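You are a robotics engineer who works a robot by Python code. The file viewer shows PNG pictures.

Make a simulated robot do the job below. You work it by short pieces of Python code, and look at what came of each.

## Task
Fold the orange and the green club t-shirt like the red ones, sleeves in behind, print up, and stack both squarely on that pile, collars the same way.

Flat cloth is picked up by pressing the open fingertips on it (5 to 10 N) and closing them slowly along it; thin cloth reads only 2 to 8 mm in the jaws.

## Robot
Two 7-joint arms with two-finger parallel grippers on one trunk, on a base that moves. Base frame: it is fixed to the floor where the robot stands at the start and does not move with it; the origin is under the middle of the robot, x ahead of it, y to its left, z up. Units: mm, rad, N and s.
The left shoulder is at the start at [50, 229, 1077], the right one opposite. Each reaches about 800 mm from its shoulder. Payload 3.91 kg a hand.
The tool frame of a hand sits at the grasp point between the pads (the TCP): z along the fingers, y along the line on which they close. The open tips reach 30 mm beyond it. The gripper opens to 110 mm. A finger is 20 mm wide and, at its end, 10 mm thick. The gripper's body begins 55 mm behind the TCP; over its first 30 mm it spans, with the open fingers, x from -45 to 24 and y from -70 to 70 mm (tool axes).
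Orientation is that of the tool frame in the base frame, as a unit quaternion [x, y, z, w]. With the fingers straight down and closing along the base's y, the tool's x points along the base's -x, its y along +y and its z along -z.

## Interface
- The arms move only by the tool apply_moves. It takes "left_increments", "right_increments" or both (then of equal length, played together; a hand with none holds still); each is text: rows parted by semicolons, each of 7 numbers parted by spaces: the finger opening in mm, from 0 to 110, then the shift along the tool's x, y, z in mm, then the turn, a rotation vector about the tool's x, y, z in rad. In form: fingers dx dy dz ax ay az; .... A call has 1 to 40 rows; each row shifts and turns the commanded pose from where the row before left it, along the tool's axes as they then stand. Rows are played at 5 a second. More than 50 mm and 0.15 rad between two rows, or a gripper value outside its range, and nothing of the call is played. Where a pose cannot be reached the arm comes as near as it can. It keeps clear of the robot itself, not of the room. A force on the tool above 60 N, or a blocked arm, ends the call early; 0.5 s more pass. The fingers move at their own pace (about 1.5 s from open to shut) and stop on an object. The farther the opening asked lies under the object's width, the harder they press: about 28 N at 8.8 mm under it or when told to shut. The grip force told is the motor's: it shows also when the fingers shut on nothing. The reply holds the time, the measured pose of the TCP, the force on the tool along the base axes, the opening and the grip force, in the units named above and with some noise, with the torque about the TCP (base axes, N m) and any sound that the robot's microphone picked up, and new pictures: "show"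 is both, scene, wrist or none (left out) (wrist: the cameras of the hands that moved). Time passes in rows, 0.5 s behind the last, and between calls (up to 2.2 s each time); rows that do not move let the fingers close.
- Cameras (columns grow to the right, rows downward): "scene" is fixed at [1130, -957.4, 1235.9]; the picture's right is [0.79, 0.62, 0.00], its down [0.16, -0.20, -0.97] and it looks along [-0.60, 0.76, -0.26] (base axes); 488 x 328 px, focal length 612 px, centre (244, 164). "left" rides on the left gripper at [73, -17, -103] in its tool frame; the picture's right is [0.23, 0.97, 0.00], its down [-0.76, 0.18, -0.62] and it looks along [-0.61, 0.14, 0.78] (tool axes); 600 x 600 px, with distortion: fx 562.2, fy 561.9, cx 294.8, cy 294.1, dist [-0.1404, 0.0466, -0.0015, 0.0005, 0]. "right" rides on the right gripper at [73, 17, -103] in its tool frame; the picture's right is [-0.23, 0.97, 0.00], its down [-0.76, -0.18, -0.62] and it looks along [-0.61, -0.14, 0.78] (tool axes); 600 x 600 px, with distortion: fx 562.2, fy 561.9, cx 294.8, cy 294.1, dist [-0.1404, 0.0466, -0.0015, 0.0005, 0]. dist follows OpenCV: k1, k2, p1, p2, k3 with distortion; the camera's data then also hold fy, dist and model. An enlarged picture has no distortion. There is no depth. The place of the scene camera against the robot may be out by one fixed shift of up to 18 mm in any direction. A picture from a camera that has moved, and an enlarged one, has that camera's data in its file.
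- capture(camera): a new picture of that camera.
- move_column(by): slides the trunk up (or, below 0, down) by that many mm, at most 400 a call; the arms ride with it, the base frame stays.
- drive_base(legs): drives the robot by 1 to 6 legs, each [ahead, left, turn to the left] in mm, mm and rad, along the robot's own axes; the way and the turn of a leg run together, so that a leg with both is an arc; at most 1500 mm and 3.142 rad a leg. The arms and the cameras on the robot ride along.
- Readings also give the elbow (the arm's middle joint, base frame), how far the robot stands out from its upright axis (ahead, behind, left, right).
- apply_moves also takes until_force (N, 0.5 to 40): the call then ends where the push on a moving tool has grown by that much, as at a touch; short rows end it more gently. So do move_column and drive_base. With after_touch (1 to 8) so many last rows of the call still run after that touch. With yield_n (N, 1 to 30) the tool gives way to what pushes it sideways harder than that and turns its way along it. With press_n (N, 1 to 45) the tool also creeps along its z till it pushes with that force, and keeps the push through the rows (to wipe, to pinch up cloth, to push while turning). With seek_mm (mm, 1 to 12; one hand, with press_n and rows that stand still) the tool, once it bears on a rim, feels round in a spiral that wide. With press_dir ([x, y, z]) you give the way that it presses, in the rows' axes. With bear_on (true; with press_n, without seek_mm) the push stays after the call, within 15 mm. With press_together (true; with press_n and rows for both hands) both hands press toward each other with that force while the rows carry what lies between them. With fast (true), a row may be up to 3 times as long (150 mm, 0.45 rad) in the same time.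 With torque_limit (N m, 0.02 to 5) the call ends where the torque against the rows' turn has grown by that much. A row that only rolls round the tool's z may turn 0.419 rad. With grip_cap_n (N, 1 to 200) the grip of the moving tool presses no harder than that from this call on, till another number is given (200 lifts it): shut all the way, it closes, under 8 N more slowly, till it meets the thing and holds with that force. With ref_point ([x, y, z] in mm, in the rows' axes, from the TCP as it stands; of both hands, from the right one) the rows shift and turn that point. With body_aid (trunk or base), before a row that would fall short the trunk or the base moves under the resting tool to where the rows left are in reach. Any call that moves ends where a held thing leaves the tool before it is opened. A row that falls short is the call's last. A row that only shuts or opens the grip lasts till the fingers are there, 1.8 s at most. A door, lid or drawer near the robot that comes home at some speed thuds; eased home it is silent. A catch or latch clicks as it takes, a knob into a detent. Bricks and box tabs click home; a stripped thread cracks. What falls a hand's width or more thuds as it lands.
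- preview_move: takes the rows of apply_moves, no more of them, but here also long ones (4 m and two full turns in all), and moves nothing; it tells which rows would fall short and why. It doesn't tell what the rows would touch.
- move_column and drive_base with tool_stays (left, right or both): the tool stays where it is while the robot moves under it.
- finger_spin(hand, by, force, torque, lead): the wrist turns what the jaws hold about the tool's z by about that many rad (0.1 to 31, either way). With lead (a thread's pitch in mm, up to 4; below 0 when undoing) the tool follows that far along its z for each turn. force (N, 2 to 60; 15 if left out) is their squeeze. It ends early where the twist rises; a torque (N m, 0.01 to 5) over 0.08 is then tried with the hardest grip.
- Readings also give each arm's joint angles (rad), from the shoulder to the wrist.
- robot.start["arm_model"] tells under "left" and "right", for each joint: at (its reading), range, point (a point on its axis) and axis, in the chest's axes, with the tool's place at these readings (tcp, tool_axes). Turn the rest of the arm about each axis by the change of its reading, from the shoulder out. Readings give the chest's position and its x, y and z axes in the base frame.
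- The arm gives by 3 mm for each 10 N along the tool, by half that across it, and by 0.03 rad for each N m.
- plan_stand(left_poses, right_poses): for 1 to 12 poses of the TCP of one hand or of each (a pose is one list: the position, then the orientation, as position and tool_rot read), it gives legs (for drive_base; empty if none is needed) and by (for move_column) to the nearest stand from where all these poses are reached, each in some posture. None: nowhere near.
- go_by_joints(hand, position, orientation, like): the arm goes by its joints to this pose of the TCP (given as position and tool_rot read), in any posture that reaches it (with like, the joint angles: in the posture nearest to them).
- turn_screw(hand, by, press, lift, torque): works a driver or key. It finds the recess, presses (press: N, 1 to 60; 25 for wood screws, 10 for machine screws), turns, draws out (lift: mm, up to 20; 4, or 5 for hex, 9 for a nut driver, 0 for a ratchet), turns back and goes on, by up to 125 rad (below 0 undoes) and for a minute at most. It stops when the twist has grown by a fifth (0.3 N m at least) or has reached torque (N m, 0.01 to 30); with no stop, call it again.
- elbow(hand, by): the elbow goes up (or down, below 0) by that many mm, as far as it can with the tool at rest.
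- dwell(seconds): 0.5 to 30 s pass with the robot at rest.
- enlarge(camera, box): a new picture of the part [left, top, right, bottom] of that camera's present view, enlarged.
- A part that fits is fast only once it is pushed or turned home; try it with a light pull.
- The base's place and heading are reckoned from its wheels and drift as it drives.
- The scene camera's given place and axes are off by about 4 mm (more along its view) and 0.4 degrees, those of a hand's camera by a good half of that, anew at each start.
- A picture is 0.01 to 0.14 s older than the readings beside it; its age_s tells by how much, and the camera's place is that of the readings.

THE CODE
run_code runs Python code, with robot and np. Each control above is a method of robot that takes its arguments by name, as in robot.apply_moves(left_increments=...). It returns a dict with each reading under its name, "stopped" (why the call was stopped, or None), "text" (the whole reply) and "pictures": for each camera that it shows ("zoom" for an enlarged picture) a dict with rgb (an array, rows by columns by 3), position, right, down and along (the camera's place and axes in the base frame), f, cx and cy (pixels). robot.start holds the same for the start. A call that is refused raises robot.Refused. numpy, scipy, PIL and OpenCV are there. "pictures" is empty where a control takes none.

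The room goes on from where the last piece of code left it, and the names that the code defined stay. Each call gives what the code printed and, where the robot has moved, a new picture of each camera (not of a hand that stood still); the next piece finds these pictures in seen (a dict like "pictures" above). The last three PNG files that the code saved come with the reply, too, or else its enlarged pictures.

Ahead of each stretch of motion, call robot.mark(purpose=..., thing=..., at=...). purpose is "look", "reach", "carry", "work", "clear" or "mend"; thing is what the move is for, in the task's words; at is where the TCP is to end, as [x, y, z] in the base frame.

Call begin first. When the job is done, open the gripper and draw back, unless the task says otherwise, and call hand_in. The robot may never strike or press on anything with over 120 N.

Request:
begin()

```text
The code runs in /workdir/runs/start0.
time_s: 0.0
left_position: [409.8, 212.0, 1127.4]
left_tool_rot: [0.002, 1.0, -0.001, 0.003]
left_ft_force: [0.0, 0.0, 0.0]
left_moment: [0.0, 0.0, 0.0]
left_grip_width: 110.0
left_grasp_force: 0.1
left_joint angles: [2.485, 0.742, -2.012, 1.703, 2.227, -1.71, 0.855]
left_elbow: [204.0, 424.9, 1262.0]
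right_position: [313.6, -155.0, 1129.5]
right_tool_rot: [0.0, 1.0, -0.001, -0.003]
right_ft_force: [0.0, 0.0, 0.0]
right_moment: [0.0, 0.0, 0.0]
right_grip_width: 110.0
right_grasp_force: 0.2
right_joint angles: [2.498, 0.75, -1.789, 1.986, -0.785, 1.707, -1.929]
right_elbow: [198.0, -426.1, 1265.9]
trunk travel left (down, up): [-297.0, 206.0]
robot x, y, heading: [2.6, 1.6, 0.003]
stands out: [460.0, 300.0, 500.0, 490.0]
chest position: [-0.1, 0.1, 1076.7]
chest axes: [[1.0, 0.0, 0.0], [0.0, 1.0, 0.0], [0.0, 0.0, 1.0]]
at 0 s; pictures: scene, right, left
```

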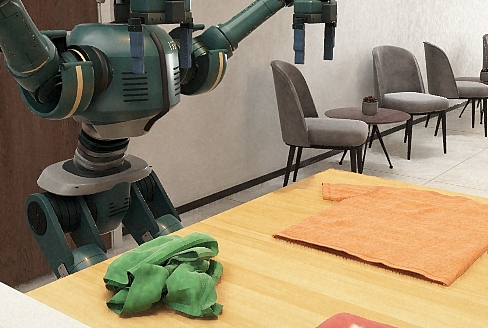

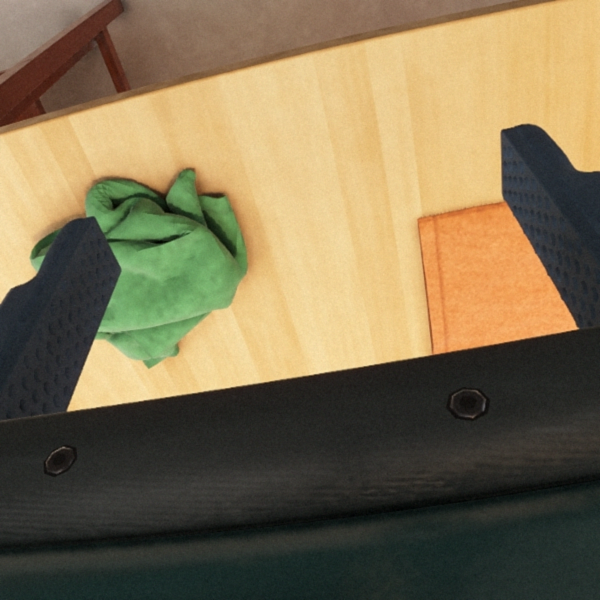

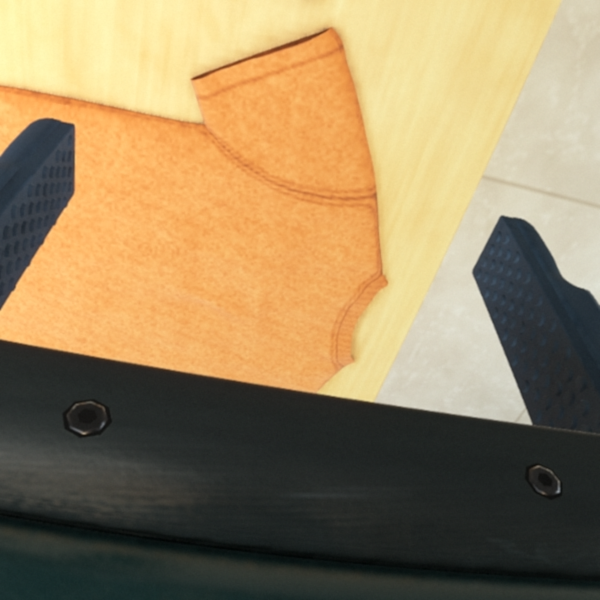

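```python
print(robot.start.keys())
for k,v in robot.start.items():
    if k not in('pictures','text'): print(k,v)
for k,p in robot.start['pictures'].items():
    print(k,{a:b for a,b in p.items() if a!='rgb'})
from PIL import Image
r=robot.enlarge(camera='scene',box=[0,164,244,328])
Image.fromarray(r['pictures']['zoom']['rgb']).save('a.png')
r=robot.enlarge(camera='scene',box=[244,164,488,328])
Image.fromarray(r['pictures']['zoom']['rgb']).save('b.png')
print(r['pictures']['zoom']['rgb'].shape)
```

```text
dict_keys(['stopped', 'text', 'time_s', 'left_position', 'left_tool_rot', 'left_ft_force', 'left_moment', 'left_grip_width', 'left_grasp_force', 'left_joint angles', 'left_elbow', 'right_position', 'right_tool_rot', 'right_ft_force', 'right_moment', 'right_grip_width', 'right_grasp_force', 'right_joint angles', 'right_elbow', 'trunk travel left (down, up)', 'robot x, y, heading', 'stands out', 'chest position', 'chest axes', 'pictures', 'arm_model'])
stopped None
time_s 0.0
left_position [409.8, 212.0, 1127.4]
left_tool_rot [0.002, 1.0, -0.001, 0.003]
left_ft_force [0.0, 0.0, 0.0]
left_moment [0.0, 0.0, 0.0]
left_grip_width 110.0
left_grasp_force 0.1
left_joint angles [2.485, 0.742, -2.012, 1.703, 2.227, -1.71, 0.855]
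left_elbow [204.0, 424.9, 1262.0]
right_position [313.6, -155.0, 1129.5]
right_tool_rot [0.0, 1.0, -0.001, -0.003]
right_ft_force [0.0, 0.0, 0.0]
right_moment [0.0, 0.0, 0.0]
right_grip_width 110.0
right_grasp_force 0.2
right_joint angles [2.498, 0.75, -1.789, 1.986, -0.785, 1.707, -1.929]
right_elbow [198.0, -426.1, 1265.9]
trunk travel left (down, up) [-297.0, 206.0]
robot x, y, heading [2.6, 1.6, 0.003]
stands out [460.0, 300.0, 500.0, 490.0]
chest position [-0.1, 0.1, 1076.7]
chest axes [[1.0, 0.0, 0.0], [0.0, 1.0, 0.0], [0.0, 0.0, 1.0]]
arm_model {'left': {'at': [2.48448, 0.74246, -2.01289, 1.70274, 2.22791, -1.70955, 0.85504], 'range': [[-1.15192, 2.96706], [-0.40143, 2.56563], [-2.56563, 2.56563], [0.03491, 2.51327], [-2.86234, 2.86234], [-2.00713, 2.00713], [-3.00197, 3.00197]], 'point': [[50.0, 164.6, 0.0], [50.0, 229.0, 0.0], [91.8, 291.9, 54.3], [203.7, 425.3, 185.3], [276.6, 365.0, 211.3], [408.5, 212.2, 240.6], [408.9, 212.1, 185.6]], 'axis': [[0.0, -1.0, 0.0], [-0.7918, 0.0, 0.6108], [-0.45, -0.6762, -0.5834], [0.539, 0.3152, -0.7811], [-0.6467, 0.7491, -0.144], [-0.7566, -0.6539, -0.0039], [-0.0067, 0.0017, 1.0]], 'slides': [False, False, False, False, False, False, False], 'tcp': [409.8, 211.9, 50.6], 'tool_axes': [[-1.0, 0.0031, -0.0067], [0.0031, 1.0, -0.0017], [0.0067, -0.0017, -1.0]]}, 'right': {'at': [2.49669, 0.75067, -1.78949, 1.98566, -0.78592, 1.70763, -1.92929], 'range': [[-1.15192, 2.96706], [-0.40143, 2.56563], [-2.56563, 2.56563], [0.03491, 2.51327], [-2.86234, 2.86234], [-2.00713, 2.00713], [-3.00197, 3.00197]], 'point': [[50.0, -164.6, 0.0], [50.0, -229.0, 0.0], [90.9, -292.4, 54.4], [197.7, -426.2, 189.2], [243.8, -343.8, 215.8], [314.7, -154.4, 242.8], [314.4, -154.6, 187.8]], 'axis': [[0.0, -1.0, 0.0], [0.7992, 0.0, -0.6011], [0.4396, -0.6821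, 0.5844], [-0.6912, 0.1586, 0.705], [0.3477, 0.9282, 0.1321], [-0.9367, 0.3501, 0.0054], [-0.0066, -0.0023, -1.0]], 'slides': [False, False, False, False, False, False, False], 'tcp': [313.5, -154.9, 52.8], 'tool_axes': [[-1.0, -0.0008, 0.0066], [-0.0008, 1.0, -0.0023], [-0.0066, -0.0023, -1.0]]}}
scene {'position': array([1130. , -957.4, 1235.9]), 'right': array([0.7863, 0.6179, 0.    ]), 'down': array([ 0.1586, -0.2019, -0.9665]), 'along': array([-0.5972,  0.7599, -0.2568]), 'f': 612.1, 'cx': 244.0, 'cy': 164.0, 'age_s': 0.023}
right {'position': array([ 240.4, -138.2, 1232.6]), 'right': array([ 0.2261,  0.9741, -0.0034]), 'down': array([ 0.7646, -0.1753,  0.6202]), 'along': array([ 0.6036, -0.1429, -0.7844]), 'f': 562.2, 'cx': 294.8, 'cy': 294.1, 'fy': 561.9, 'dist': array([-0.1404,  0.0466, -0.0015,  0.0005,  0.    ]), 'model': 'radial', 'age_s': 0.048}
left {'position': array([ 335.6,  195.3, 1230. ]), 'right': array([-0.2246,  0.9744, -0.0038]), 'down': array([0.7568, 0.1768, 0.6293]), 'along': array([ 0.6138,  0.1385, -0.7771]), 'f': 562.2, 'cx': 294.8, 'cy': 294.1, 'fy': 561.9, 'dist': array([-0.1404,  0.0466, -0.0015,  0.0005,  0.    ]), 'model': 'radial', 'age_s': 0.042}
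(328, 488, 3)
at 0 s; pictures: a.png, b.png
```

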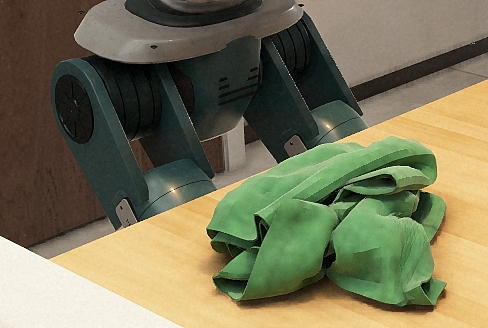

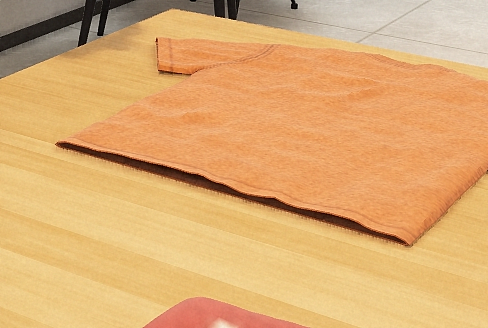

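```python
import cv2
from scipy.spatial.transform import Rotation as Rot
np.set_printoptions(precision=1,suppress=True,linewidth=160)
def Kmat(p): return np.array([[p['f'],0,p['cx']],[0,p.get('fy',p['f']),p['cy']],[0,0,1.]])
def Rm(p): return np.array([p['right'],p['down'],p['along']],float)
def ray(p,uv):
    d=p.get('dist',None)
    d=np.zeros(5) if d is None else np.array(d,float)
    n=cv2.undistortPointsIter(np.array([[uv]],float),Kmat(p),d,None,None,(3,50,1e-9))[0,0]
    v=Rm(p).T@np.array([n[0],n[1],1.]); return np.array(p['position'],float),v/np.linalg.norm(v)
def onz(p,uv,z):
    o,v=ray(p,uv); return o+v*(z-o[2])/v[2]
def proj(p,P):
    P=np.atleast_2d(np.array(P,float)); c=(P-np.array(p['position']))@Rm(p).T
    x=c[:,0]/c[:,2]; y=c[:,1]/c[:,2]
    d=p.get('dist',None)
    bad=c[:,2]<=1
    if d is not None:
        k1,k2,p1,p2,k3=d; r2=x*x+y*y; f=1+k1*r2+k2*r2*r2+k3*r2**3
        bad|=r2>1.2
        x,y=x*f+2*p1*x*y+p2*(r2+2*x*x), y*f+p1*(r2+2*y*y)+2*p2*x*y
    u=p['f']*x+p['cx']; v=p.get('fy',p['f'])*y+p['cy']
    u[bad]=-1e4; v[bad]=-1e4
    return np.stack([u,v],1)
def tri(*obs):
    A=np.zeros((3,3));b=np.zeros(3);rs=[]
    for p,uv in obs:
        o,v=ray(p,uv);M=np.eye(3)-np.outer(v,v);A+=M;b+=M@o;rs.append((o,M))
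    X=np.linalg.solve(A,b);return X,[round(float(np.linalg.norm(M@(X-o))),1) for o,M in rs]
S=robot.start['pictures']
print(tri((S['scene'],(273,236)),(S['right'],(419,217))))
print(tri((S['scene'],(322.5,183)),(S['left'],(331,28))))
print(tri((S['scene'],(323,199)),(S['left'],(192,79))))
def ortho(p,z,x0=200,x1=1200,y0=-800,y1=800,s=1.0,grid=100):
    # picture: up = +x, left = +y
    H=int((x1-x0)*s);W=int((y1-y0)*s)
    jj,ii=np.meshgrid(np.arange(W),np.arange(H))
    P=np.stack([x1-ii/s,y1-jj/s,np.full(ii.shape,float(z))],-1).reshape(-1,3)
    uv=proj(p,P).reshape(H,W,2).astype(np.float32)
    im=cv2.remap(np.ascontiguousarray(p['rgb']),uv[...,0],uv[...,1],cv2.INTER_LINEAR)
    if grid: im=addgrid(im,x0,x1,y0,y1,s,grid)
    return im
def addgrid(im,x0,x1,y0,y1,s,grid):
    ov=im.copy()
    for x in range(int(np.ceil(x0/grid))*grid,int(x1)+1,grid):
        i=int(round((x1-x)*s)); cv2.line(ov,(0,i),(im.shape[1],i),(0,0,255),1)
    for y in range(int(np.ceil(y0/grid))*grid,int(y1)+1,grid):
        j=int(round((y1-y)*s)); cv2.line(ov,(j,0),(j,im.shape[0]),(0,0,255),1)
    im=cv2.addWeighted(ov,0.35,im,0.65,0)
    for x in range(int(np.ceil(x0/grid))*grid,int(x1)+1,grid):
        i=int(round((x1-x)*s)); cv2.putText(im,str(x),(2,i-2),0,0.4,(0,255,255),1)
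    for y in range(int(np.ceil(y0/grid))*grid,int(y1)+1,grid):
        j=int(round((y1-y)*s)); cv2.putText(im,str(y),(j+2,12),0,0.4,(0,255,255),1)
    return im
def save(im,n): Image.fromarray(np.ascontiguousarray(im)).save(n)
```

```text
(array([509.8, -87.3, 811.2]), [4.6, 4.6])
(array([422.6, 239.7, 823.3]), [0.9, 0.9])
(array([479.8, 149.6, 818.9]), [0.3, 0.3])
at 0 s; pictures: none, as the robot has not moved
```

```python
ims=[ortho(S[k],815,x0=200,x1=1100,y0=-800,y1=700,s=0.8) for k in('scene','left','right')]
save(ims[0],'a.png');save(ims[1],'b.png');save(ims[2],'c.png')
```

```text
at 0 s; pictures: a.png, b.png, c.png
```

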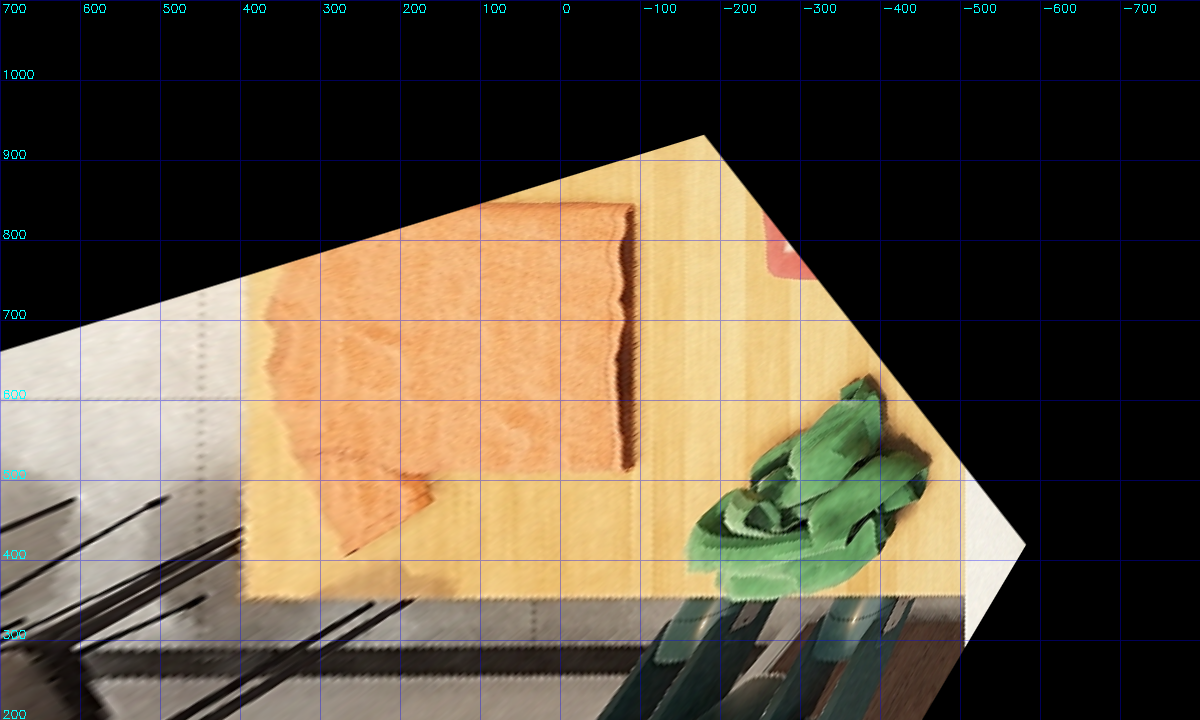

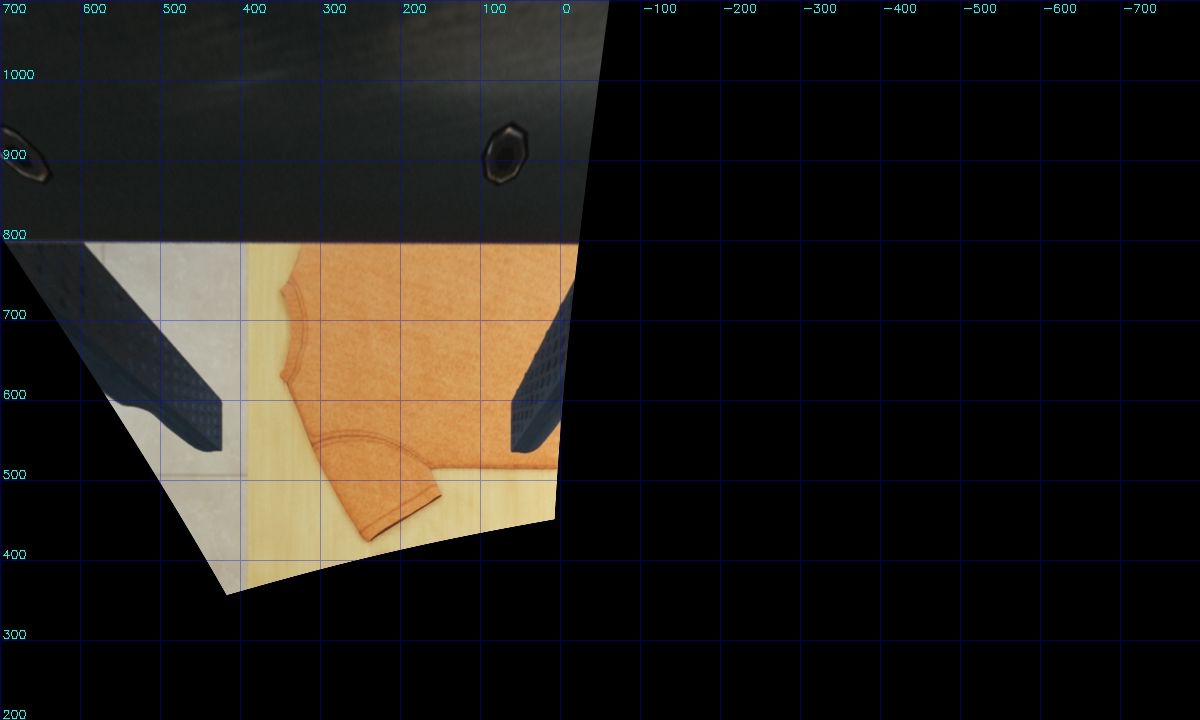

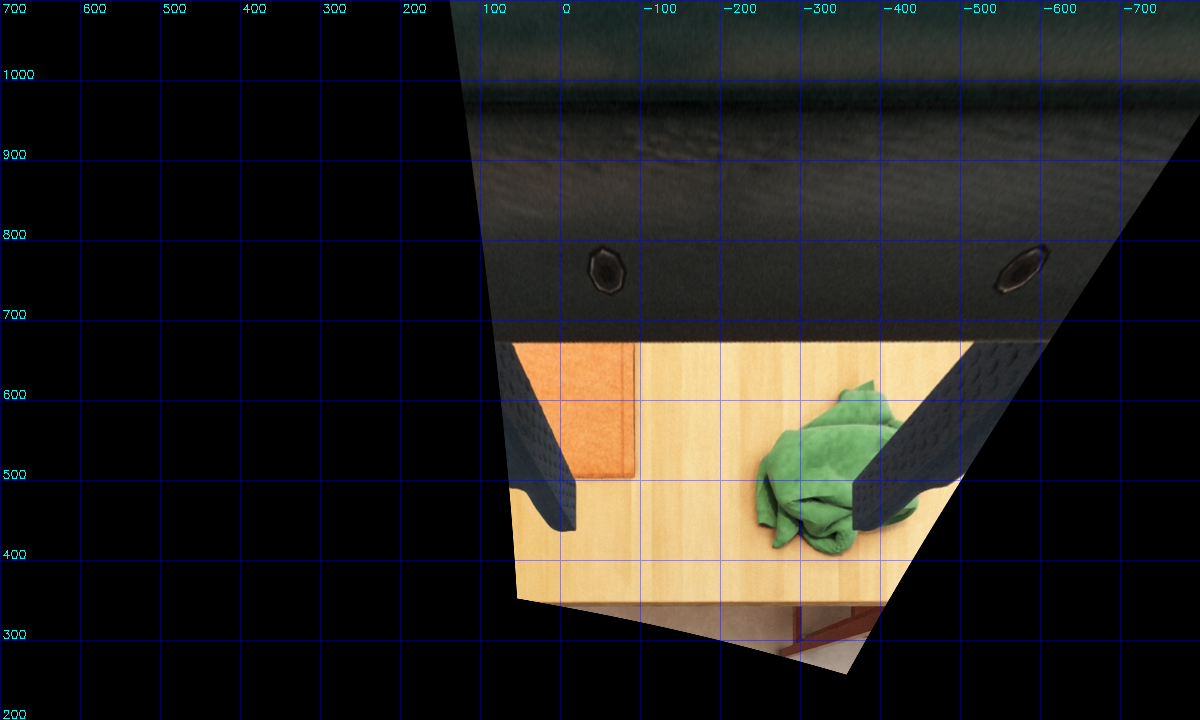

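```python
def zoom(cam,box,name=None):
    r=robot.enlarge(camera=cam,box=[int(b) for b in box]); p=r['pictures']['zoom']
    if name: save(p['rgb'],name)
    return p
z1=zoom('right',[0,0,300,300],'a.png')
z2=zoom('scene',[0,60,330,300],'b.png')
z3=zoom('scene',[300,270,420,328],'c.png')
for uv in [(60,272),(85,255),(175,228),(183,222),(150,165),(178,100)]:
    o,v=ray(S['scene'],uv)
    print(uv,[ (o+v*(y-o[1])/v[1]) for y in(-130,0,130)])
```

```text
(60, 272) [array([-107.7, -130. ,  579.4]), array([-302.2,    0. ,  476.2]), array([-496.6,  130. ,  373. ])]
(85, 255) [array([  -0.4, -130. ,  653.9]), array([-178. ,   -0. ,  562.5]), array([-355.6,  130. ,  471. ])]
(175, 228) [array([ 302.5, -130. ,  793.4]), array([172.4,  -0. , 723.9]), array([ 42.4, 130. , 654.4])]
(183, 222) [array([ 325.3, -130. ,  811.5]), array([198.9,  -0. , 744.8]), array([ 72.5, 130. , 678.1])]
(150, 165) [array([ 236.6, -130. ,  914.3]), array([ 96.2,   0. , 863.7]), array([-44.1, 130. , 813.2])]
(178, 100) [array([ 320.9, -130. , 1055.5]), array([ 193.8,   -0. , 1027.2]), array([ 66.7, 130. , 998.8])]
at 0 s; pictures: a.png, b.png, c.png
```

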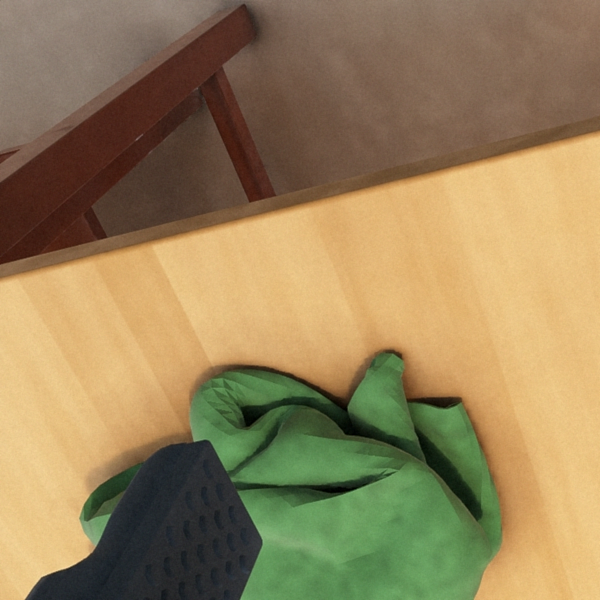

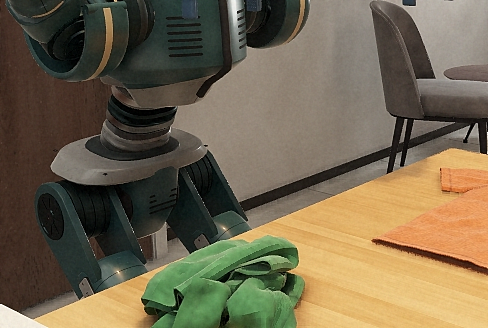

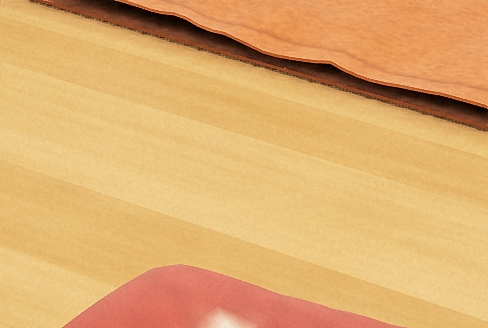

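```python
from scipy.spatial.transform import Slerp
RD=Rot.from_quat([0,1,0,0])
def ori(yaw=0,pitch=0,roll=0):
    # degrees; pitch>0 tilts fingers away from camera side (forward for yaw 0); roll about the horizontal forward axis
    return Rot.from_euler('z',yaw,degrees=True)*Rot.from_euler('x',roll,degrees=True)*Rot.from_euler('y',-pitch,degrees=True)*RD
ST={'r':robot.start}
GR={'left':110.,'right':110.}
def cur(h):
    r=ST['r']; return np.array(r[h+'_position'],float),Rot.from_quat(r[h+'_tool_rot'])
def brief(r):
    print('t',r.get('time_s'),'stopped:',r.get('stopped'))
    for h in('left','right'):
        if h+'_position' in r:
            R=Rot.from_quat(r[h+'_tool_rot']).as_matrix()
            print(' ',h,r[h+'_position'],'z',np.round(R[:,2],2).tolist(),'y',np.round(R[:,1],2).tolist(),'F',r[h+'_ft_force'],'w',r[h+'_grip_width'],'g',r[h+'_grasp_force'],'q',r[h+'_joint angles'],'elb',r[h+'_elbow'])
    print('  base',r.get('robot x, y, heading'),'chest',r.get('chest position'))
    for l in r['text'].split('\n'):
        k=l.split(':')[0]
        if k not in r and l.strip(): print('  >',l)
def upd(r,show=True):
    d=dict(ST['r']); d.update(r); ST['r']=d
    if show: brief(r)
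    return r
def torows(h,poses):
    p,R=cur(h); out=[]
    for (q,Q,g) in poses:
        d=R.inv().apply(np.array(q)-p); a=(R.inv()*Q).as_rotvec()
        out.append('%.1f %.2f %.2f %.2f %.4f %.4f %.4f'%(g,*d,*a)); p=np.array(q,float);R=Q
    return out
def dense(h,wps,smooth=True,m=400):
    # wps: list of (pos,R or None,grip or None); returns dense path with rounded corners
    p,R=cur(h); P=[p];Rs=[R];G=[GR[h]]
    for w in wps:
        P.append(np.array(w[0],float)); Rs.append(w[1] if len(w)>1 and w[1] is not None else Rs[-1]); G.append(w[2] if len(w)>2 and w[2] is not None else G[-1])
    P=np.array(P); n=len(P); u=np.linspace(0,n-1,m*(n-1)+1)
    if smooth and n>2:
        from scipy.interpolate import PchipInterpolator
        PP=PchipInterpolator(np.arange(n),P)(u)
    else: PP=np.stack([np.interp(u,np.arange(n),P[:,k]) for k in range(3)],1)
    RR=Slerp(np.arange(n),Rot.concatenate(Rs))(u)
    return PP,RR,np.interp(u,np.arange(n),G)
def plan(left=None,right=None,step=40,astep=0.13,smooth=True,ease=True):
    D={h:dense(h,w,smooth) for h,w in(('left',left),('right',right)) if w}
    L=None
    for h,(P,R,G) in D.items():
        l=np.maximum(np.linalg.norm(np.diff(P,axis=0),axis=1)/step,(R[:-1].inv()*R[1:]).magnitude()/astep)
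        L=l if L is None else np.maximum(L,l)
    s=np.r_[0,np.cumsum(L+1e-7)]; tot=s[-1]
    if ease and tot>2:
        n=int(np.ceil(tot+1)); w=np.ones(n); w[0]=w[-1]=0.5
    else: n=max(1,int(np.ceil(tot))); w=np.ones(n)
    ts=np.cumsum(w)/w.sum()*tot
    idx=np.clip(np.searchsorted(s,ts-1e-9),0,len(s)-1); idx[-1]=len(s)-1
    return {h:[(P[i],R[int(i)],G[i]) for i in idx] for h,(P,R,G) in D.items()}
def preview(pl):
    kw={h+'_increments':'; '.join(torows(h,v)[:40]) for h,v in pl.items()}
    r=robot.preview_move(**kw); print(len(next(iter(pl.values()))),'rows;',r['text']); return r
def run(pl,hold=0,quiet=False,**kw):
    pl={h:list(v)+[v[-1]]*hold for h,v in pl.items()}
    n=len(next(iter(pl.values())))
    for a in range(0,n,40):
        k={h+'_increments':'; '.join(torows(h,v[a:a+40])) for h,v in pl.items()}
        r=robot.apply_moves(**k,**kw)
        for h,v in pl.items(): GR[h]=v[min(n,a+40)-1][2]
        upd(r,not quiet or r['stopped'] is not None)
        if r['stopped']: break
    return r
def go(left=None,right=None,step=40,astep=0.13,smooth=True,ease=True,**kw):
    return run(plan(left,right,step,astep,smooth,ease),**kw)
pl=plan(left=[([520,190,1200],ori(0,15),110)],right=[([500,-230,1200],ori(0,18),110)])
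preview(pl)
```

```text
7 rows; every row is in reach
at 0 s; pictures: scene
```

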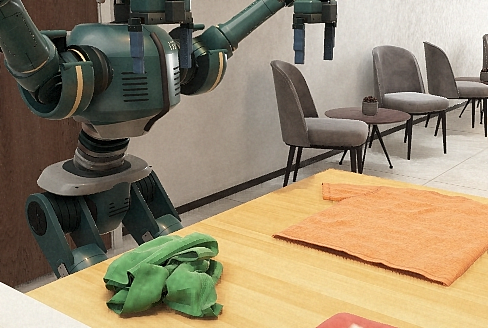

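```python
robot.mark(purpose='look',thing='the pile of red t-shirts and the orange t-shirt',at=[500,-270,1190])
r=go(left=[([520,170,1190],ori(0,6),110)],right=[([500,-270,1190],ori(0,14),110)])
```

```text
t 1.9 stopped: None
  left [519.9, 169.6, 1190.0] z [0.1, -0.0, -0.99] y [0.0, 1.0, -0.0] F [0.0, 0.0, -0.4] w 110.0 g 0.0 q [2.354, 0.382, -1.96, 1.07, 2.169, -1.782, 0.625] elb [264.1, 327.1, 1279.0]
  right [500.5, -270.1, 1189.7] z [0.24, -0.0, -0.97] y [-0.0, 1.0, -0.0] F [-0.1, 0.1, 0.2] w 110.0 g 0.0 q [2.375, 0.716, -1.854, 1.33, -1.187, 1.768, -2.552] elb [225.1, -417.9, 1250.1]
  base [2.6, 1.6, 0.003] chest [-0.2, 0.1, 1076.5]
at 2 s; pictures: scene, right, left
```

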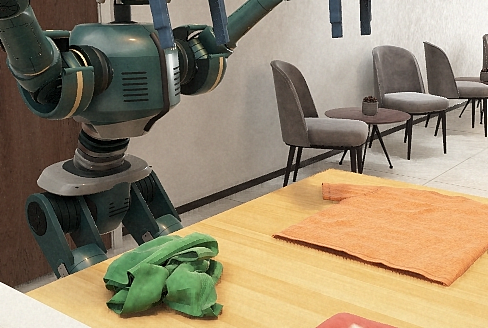

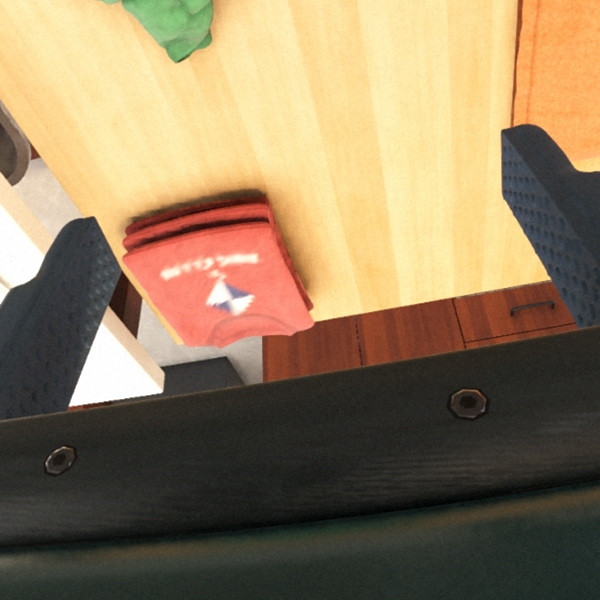

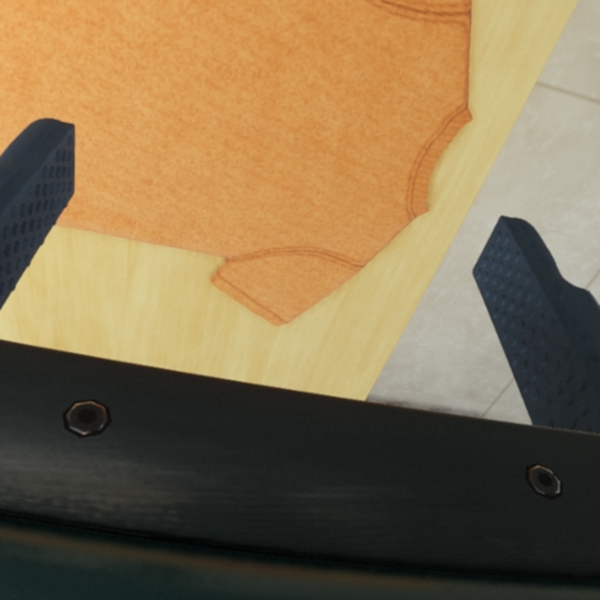

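```python
V1=dict(seen)
zr=zoom('right',[110,160,330,380],'a.png')
save(np.hstack([ortho(zr,815,650,1100,-600,-150,1.5,50),ortho(zr,860,650,1100,-600,-150,1.5,50)]),'b.png')
save(np.vstack([ortho(V1['left'],815,500,1100,-650,500,1.0),ortho(V1['right'],815,500,1100,-650,500,1.0)]),'c.png')
print(tri((S['left'],(387,283)),(V1['left'],(472,117))))
print(tri((S['left'],(354,361)),(V1['left'],(428,210))))
print(tri((S['left'],(376,194)),(V1['left'],(471,13))))
```

```text
(array([629.3, 349.3, 816.6]), [0.5, 0.5])
(array([737.1, 349.9, 815.4]), [0.5, 0.5])
(array([546.3, 312.8, 808.9]), [0.0, 0.0])
at 2 s; pictures: a.png, b.png, c.png
```

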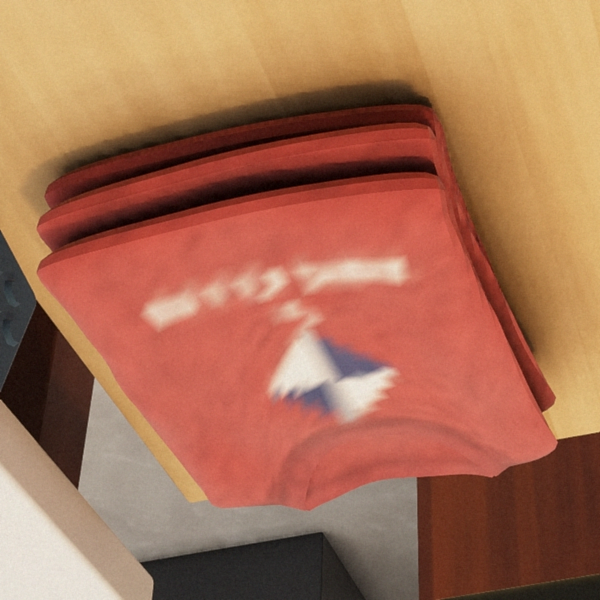

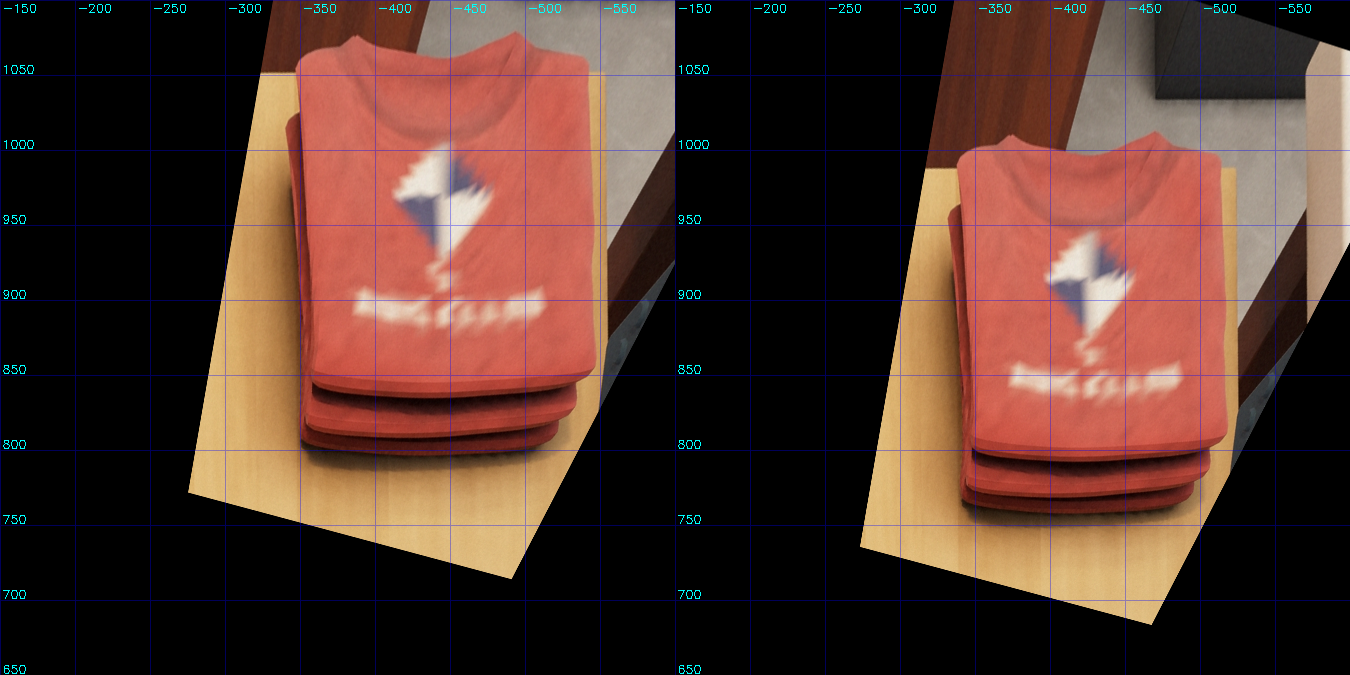

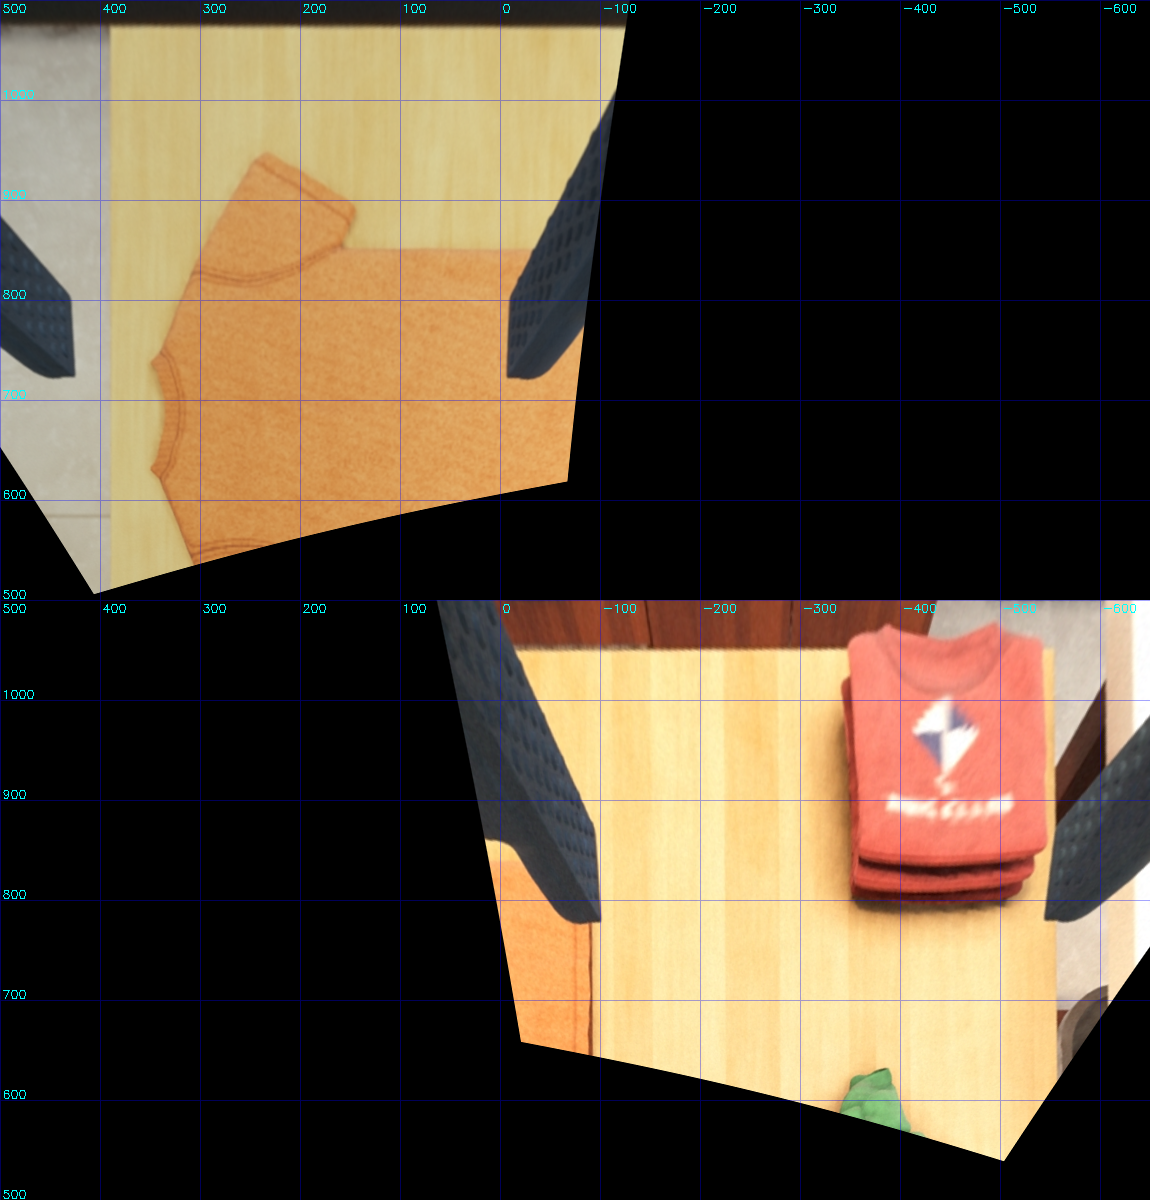

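```python
sc0=zoom('scene',[20,100,220,290])
robot.mark(purpose='reach',thing='the orange t-shirt',at=[520,170,1190])
r=upd(robot.drive_base(legs=[[130,0,0]],tool_stays='both'))
print(r['stands out'])
sc1=zoom('scene',[70,110,270,300])
save(np.hstack([sc0['rgb'],sc1['rgb']]),'a.png')
```

```text
t 5.2 stopped: None
  left [519.2, 171.8, 1190.3] z [0.11, 0.0, -0.99] y [-0.0, 1.0, -0.0] F [0.1, 0.0, -0.2] w 110.0 g 0.0 q [2.58, 0.639, -1.918, 1.648, 2.286, -1.751, 0.946] elb [324.2, 400.1, 1293.0]
  right [500.2, -268.1, 1189.7] z [0.24, 0.0, -0.97] y [-0.0, 1.0, 0.0] F [0.1, 0.1, 0.1] w 110.0 g 0.0 q [2.564, 0.983, -1.785, 1.82, -1.065, 1.866, -2.271] elb [286.9, -474.9, 1232.0]
  base [129.3, 2.7, -0.0] chest [129.6, 0.9, 1076.9]
[430.0, 300.0, 470.0, 540.0]
at 5 s; pictures: scene, a.png
```

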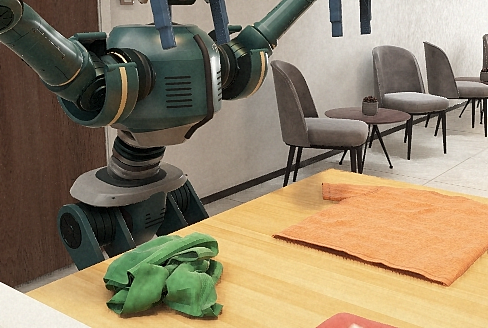

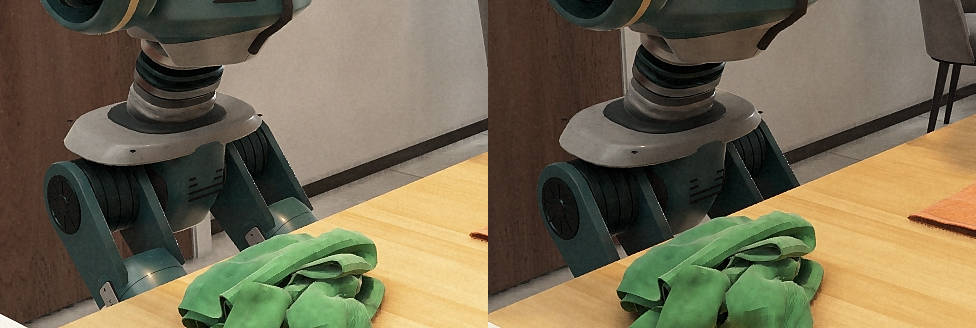

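```python
def shifted(p,dx):
    q=dict(p); q['position']=np.array(p['position'])-np.array([dx,0,0]); return q
print('skirt dot',tri((sc0,(134,153)),(shifted(sc1,129.7),(146,152))))
print('chest lower stripe',tri((sc0,(252,52)),(shifted(sc1,129.7),(274,48))))
print('hip vents',tri((sc0,(205,180)),(shifted(sc1,129.7),(215,182))))
print('right hip axis',tri((sc0,(64,203)),(shifted(sc1,129.7),(70,207))))
print('chest front',tri((S['scene'],(172,45)),(shifted(seen['scene'],129.7),(213,50))))
YM=ori(-90)
pl=plan(left=[([460,225,1040],ori(-60),50),([450,228,935],YM,36)],right=[([525,-110,1040],ori(-60),50),([533,-72,935],YM,36)])
preview(pl)
```

```text
skirt dot (array([-59.2, -94. , 799.9]), [1.1, 1.1])
chest lower stripe (array([105.2, -16.4, 951.1]), [0.2, 0.2])
hip vents (array([-62.2,  31. , 724.1]), [1.1, 1.1])
right hip axis (array([-150.6, -153.5,  720.4]), [0.8, 0.8])
chest front (array([  81.9,   98.9, 1132.9]), [2.8, 2.8])
14 rows; every row is in reach
at 5 s; pictures: scene
```

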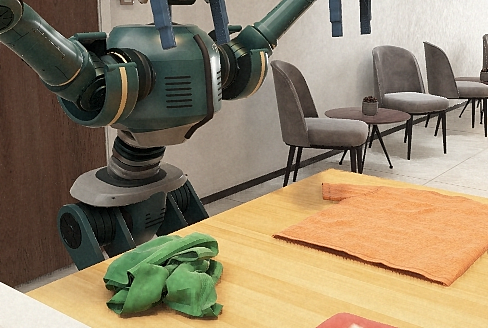

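```python
robot.mark(purpose='reach',thing='the orange t-shirt, near sleeve and hem corner',at=[450,228,915])
r=go(left=[([460,225,1040],ori(-60),60),([450,228,915],YM,36)],right=[([525,-110,1040],ori(-60),60),([533,-72,915],YM,36)])
```

```text
t 8.7 stopped: None
  left [449.7, 227.9, 914.9] z [0.0, -0.0, -1.0] y [1.0, -0.0, 0.0] F [-0.1, -0.1, 0.0] w 35.6 g 0.0 q [2.079, 1.091, -2.021, 2.353, 1.738, -1.417, -0.379] elb [322.0, 497.1, 1147.1]
  right [532.8, -72.7, 914.4] z [0.0, -0.0, -1.0] y [1.0, 0.0, 0.0] F [0.0, 0.0, 0.1] w 35.6 g 0.0 q [2.203, 0.346, -2.215, 1.908, -1.075, 1.059, -0.335] elb [427.9, -317.8, 1242.9]
  base [129.3, 2.8, -0.0] chest [130.1, 0.7, 1077.3]
at 9 s; pictures: scene, right, left
```

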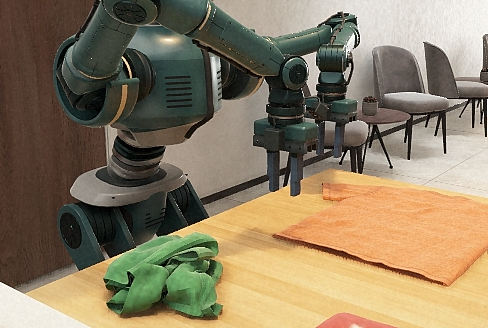

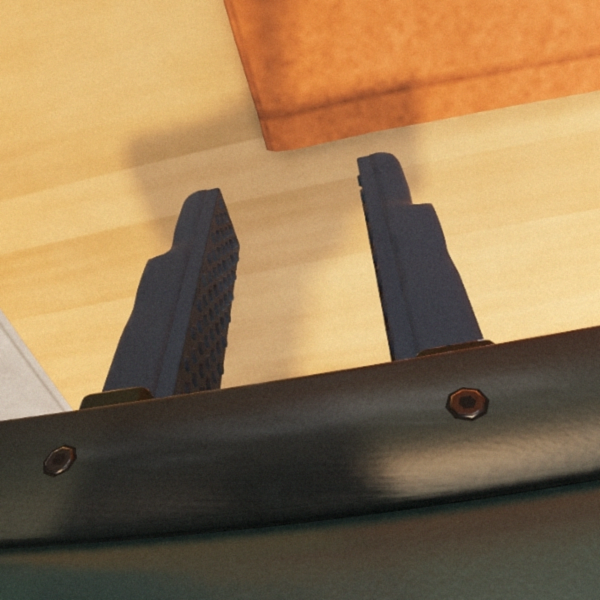

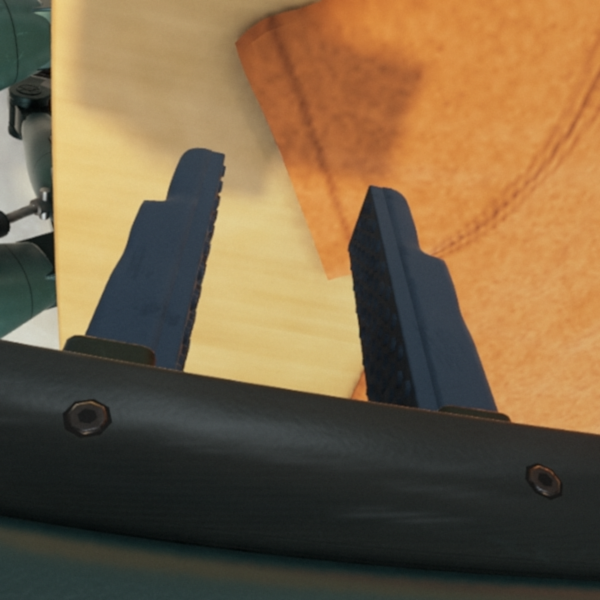

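```python
V2=dict(seen)
print('hem',tri((S['right'],(419,217)),(V2['right'],(267,150))))
print('slv top',tri((S['left'],(331,27)),(V2['left'],(236,42))))
print('slv low',tri((S['left'],(191,79)),(V2['left'],(329,280))))
for z in(810,815,820):
    print(z,onz(V2['right'],(267,150),z),onz(V2['left'],(236,42),z),onz(V2['left'],(329,280),z), 'edge',onz(V2['left'],(54,100),z),onz(V2['right'],(30,350),z))
save(np.hstack([ortho(V2['left'],815,330,630,50,300,2,20),ortho(V2['right'],815,330,630,-250,0,2,20)]),'a.png')
```

```text
hem (array([515.4, -90.7, 798. ]), [2.1, 2.1])
slv top (array([425. , 242.5, 798.5]), [1.6, 1.6])
slv low (array([485.1, 147.4, 805. ]), [0.1, 0.1])
810 [518.2 -87.5 810. ] [424.2 246.4 810. ] [483.9 151.  810. ] edge [359.2 211.4 810. ] [ 367.6 -165.3  810. ]
815 [519.  -85.4 815. ] [424.4 247.7 815. ] [482.7 154.6 815. ] edge [361.  213.5 815. ] [ 372.  -161.3  815. ]
820 [519.7 -83.2 820. ] [424.6 249.  820. ] [481.5 158.2 820. ] edge [362.7 215.7 820. ] [ 376.4 -157.3  820. ]
at 9 s; pictures: a.png
```

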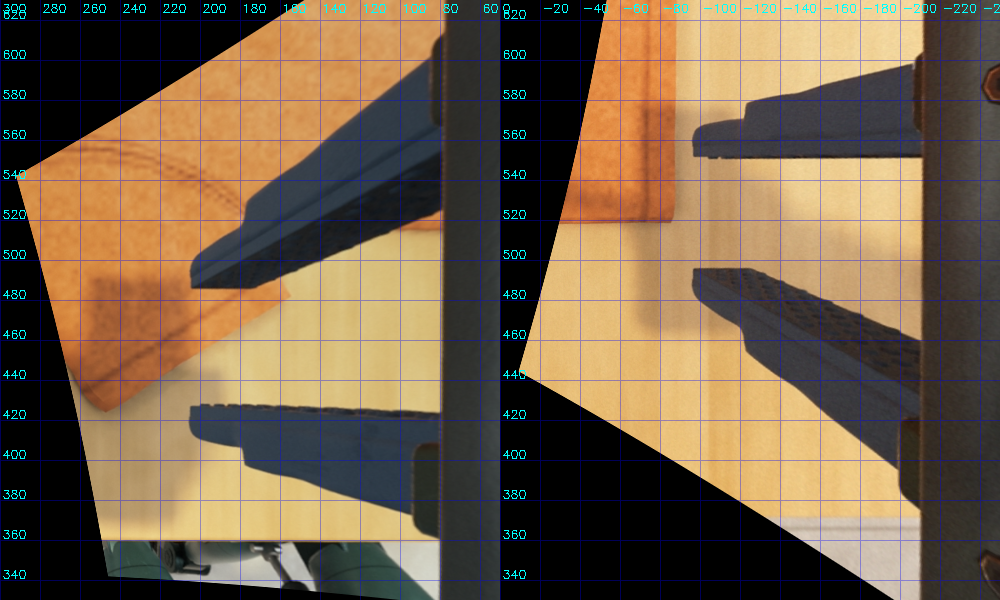

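```python
go(left=[([455,236,848],YM,36)],right=[([541,-76,848],YM,36)],quiet=True)
r=go(left=[([455,236,818],YM,36)],right=[([541,-76,818],YM,36)],step=4,ease=False,until_force=3)
```

```text
t 11.1 stopped: stopped in row 5 (left hand): the force on the tool changed by as much as was asked; the commanded pose now lies on the row's line, as far along as the tool got
  left [454.7, 235.7, 836.4] z [0.0, 0.0, -1.0] y [1.0, 0.0, 0.0] F [-0.2, 0.4, 1.7] w 35.5 g 0.0 q [1.908, 1.079, -2.15, 2.323, 1.494, -1.258, -0.358] elb [335.0, 494.9, 1120.0]
  right [541.5, -75.8, 836.2] z [-0.01, -0.0, -1.0] y [1.0, 0.0, -0.01] F [0.0, 0.0, 0.1] w 35.6 g 0.1 q [2.011, 0.321, -2.265, 1.862, -1.251, 0.963, -0.283] elb [457.1, -311.0, 1192.9]
  base [129.4, 2.7, -0.0] chest [129.9, 0.7, 1076.6]
at 11 s; pictures: scene, right, left
```

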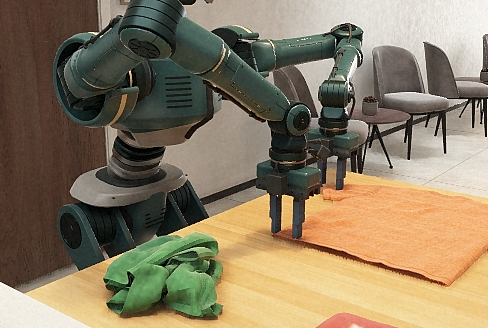

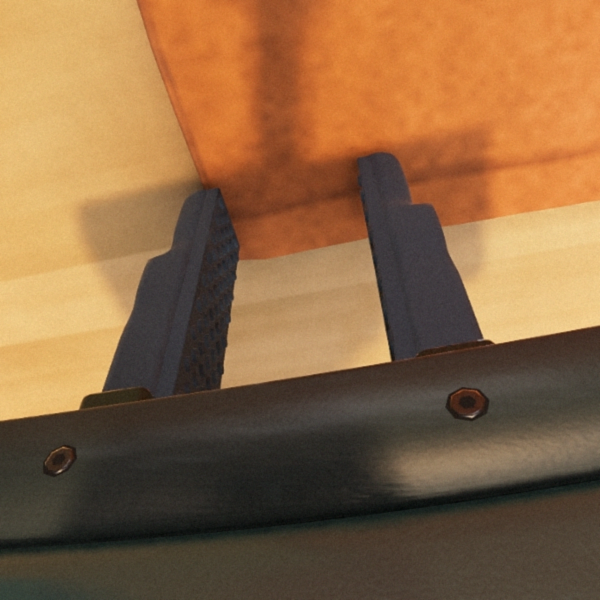

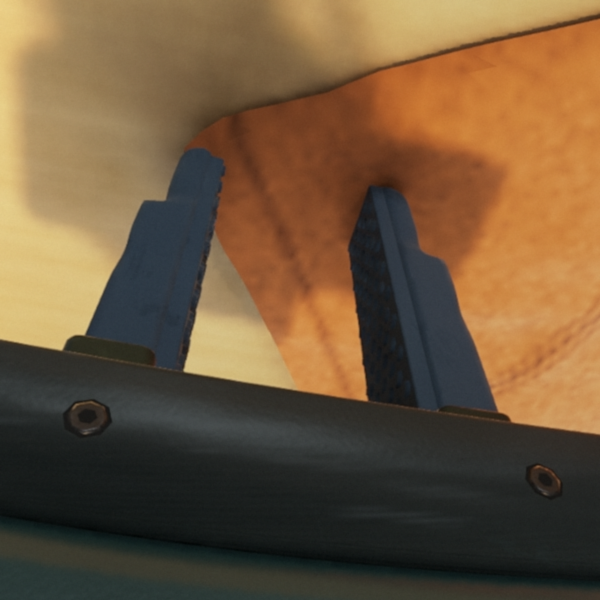

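```python
def pinch(hands,w0,shift,press=7,pre=5,stepw=4.5,post=3,**kw):
    # shift: dict hand-> base-frame vector moved while closing
    pl={}
    n=int(np.ceil(w0/stepw))
    for h in hands:
        p,R=cur(h); v=[(p,R,w0)]*pre
        for i in range(1,n+1): v.append((p+np.array(shift[h],float)*i/n,R,w0*(1-i/n)))
        v+=[v[-1]]*post; pl[h]=v
    return run(pl,press_n=press,**kw)
r=pinch(['left','right'],36,{'left':[14,0,0],'right':[14,0,0]})
```

```text
t 14.6 stopped: None
  left [468.4, 235.9, 836.0] z [0.0, -0.0, -1.0] y [1.0, 0.0, 0.0] F [-1.9, -0.3, 6.5] w 5.0 g 4.3 q [1.895, 1.056, -2.136, 2.269, 1.513, -1.253, -0.393] elb [341.0, 492.0, 1120.1]
  right [554.7, -75.5, 832.0] z [0.0, -0.0, -1.0] y [1.0, 0.0, 0.0] F [-2.3, 0.2, 9.0] w 5.6 g 3.6 q [1.986, 0.312, -2.262, 1.808, -1.253, 0.972, -0.314] elb [460.1, -308.0, 1185.9]
  base [129.3, 2.7, -0.0] chest [129.2, 0.9, 1076.5]
at 15 s; pictures: scene, right, left
```

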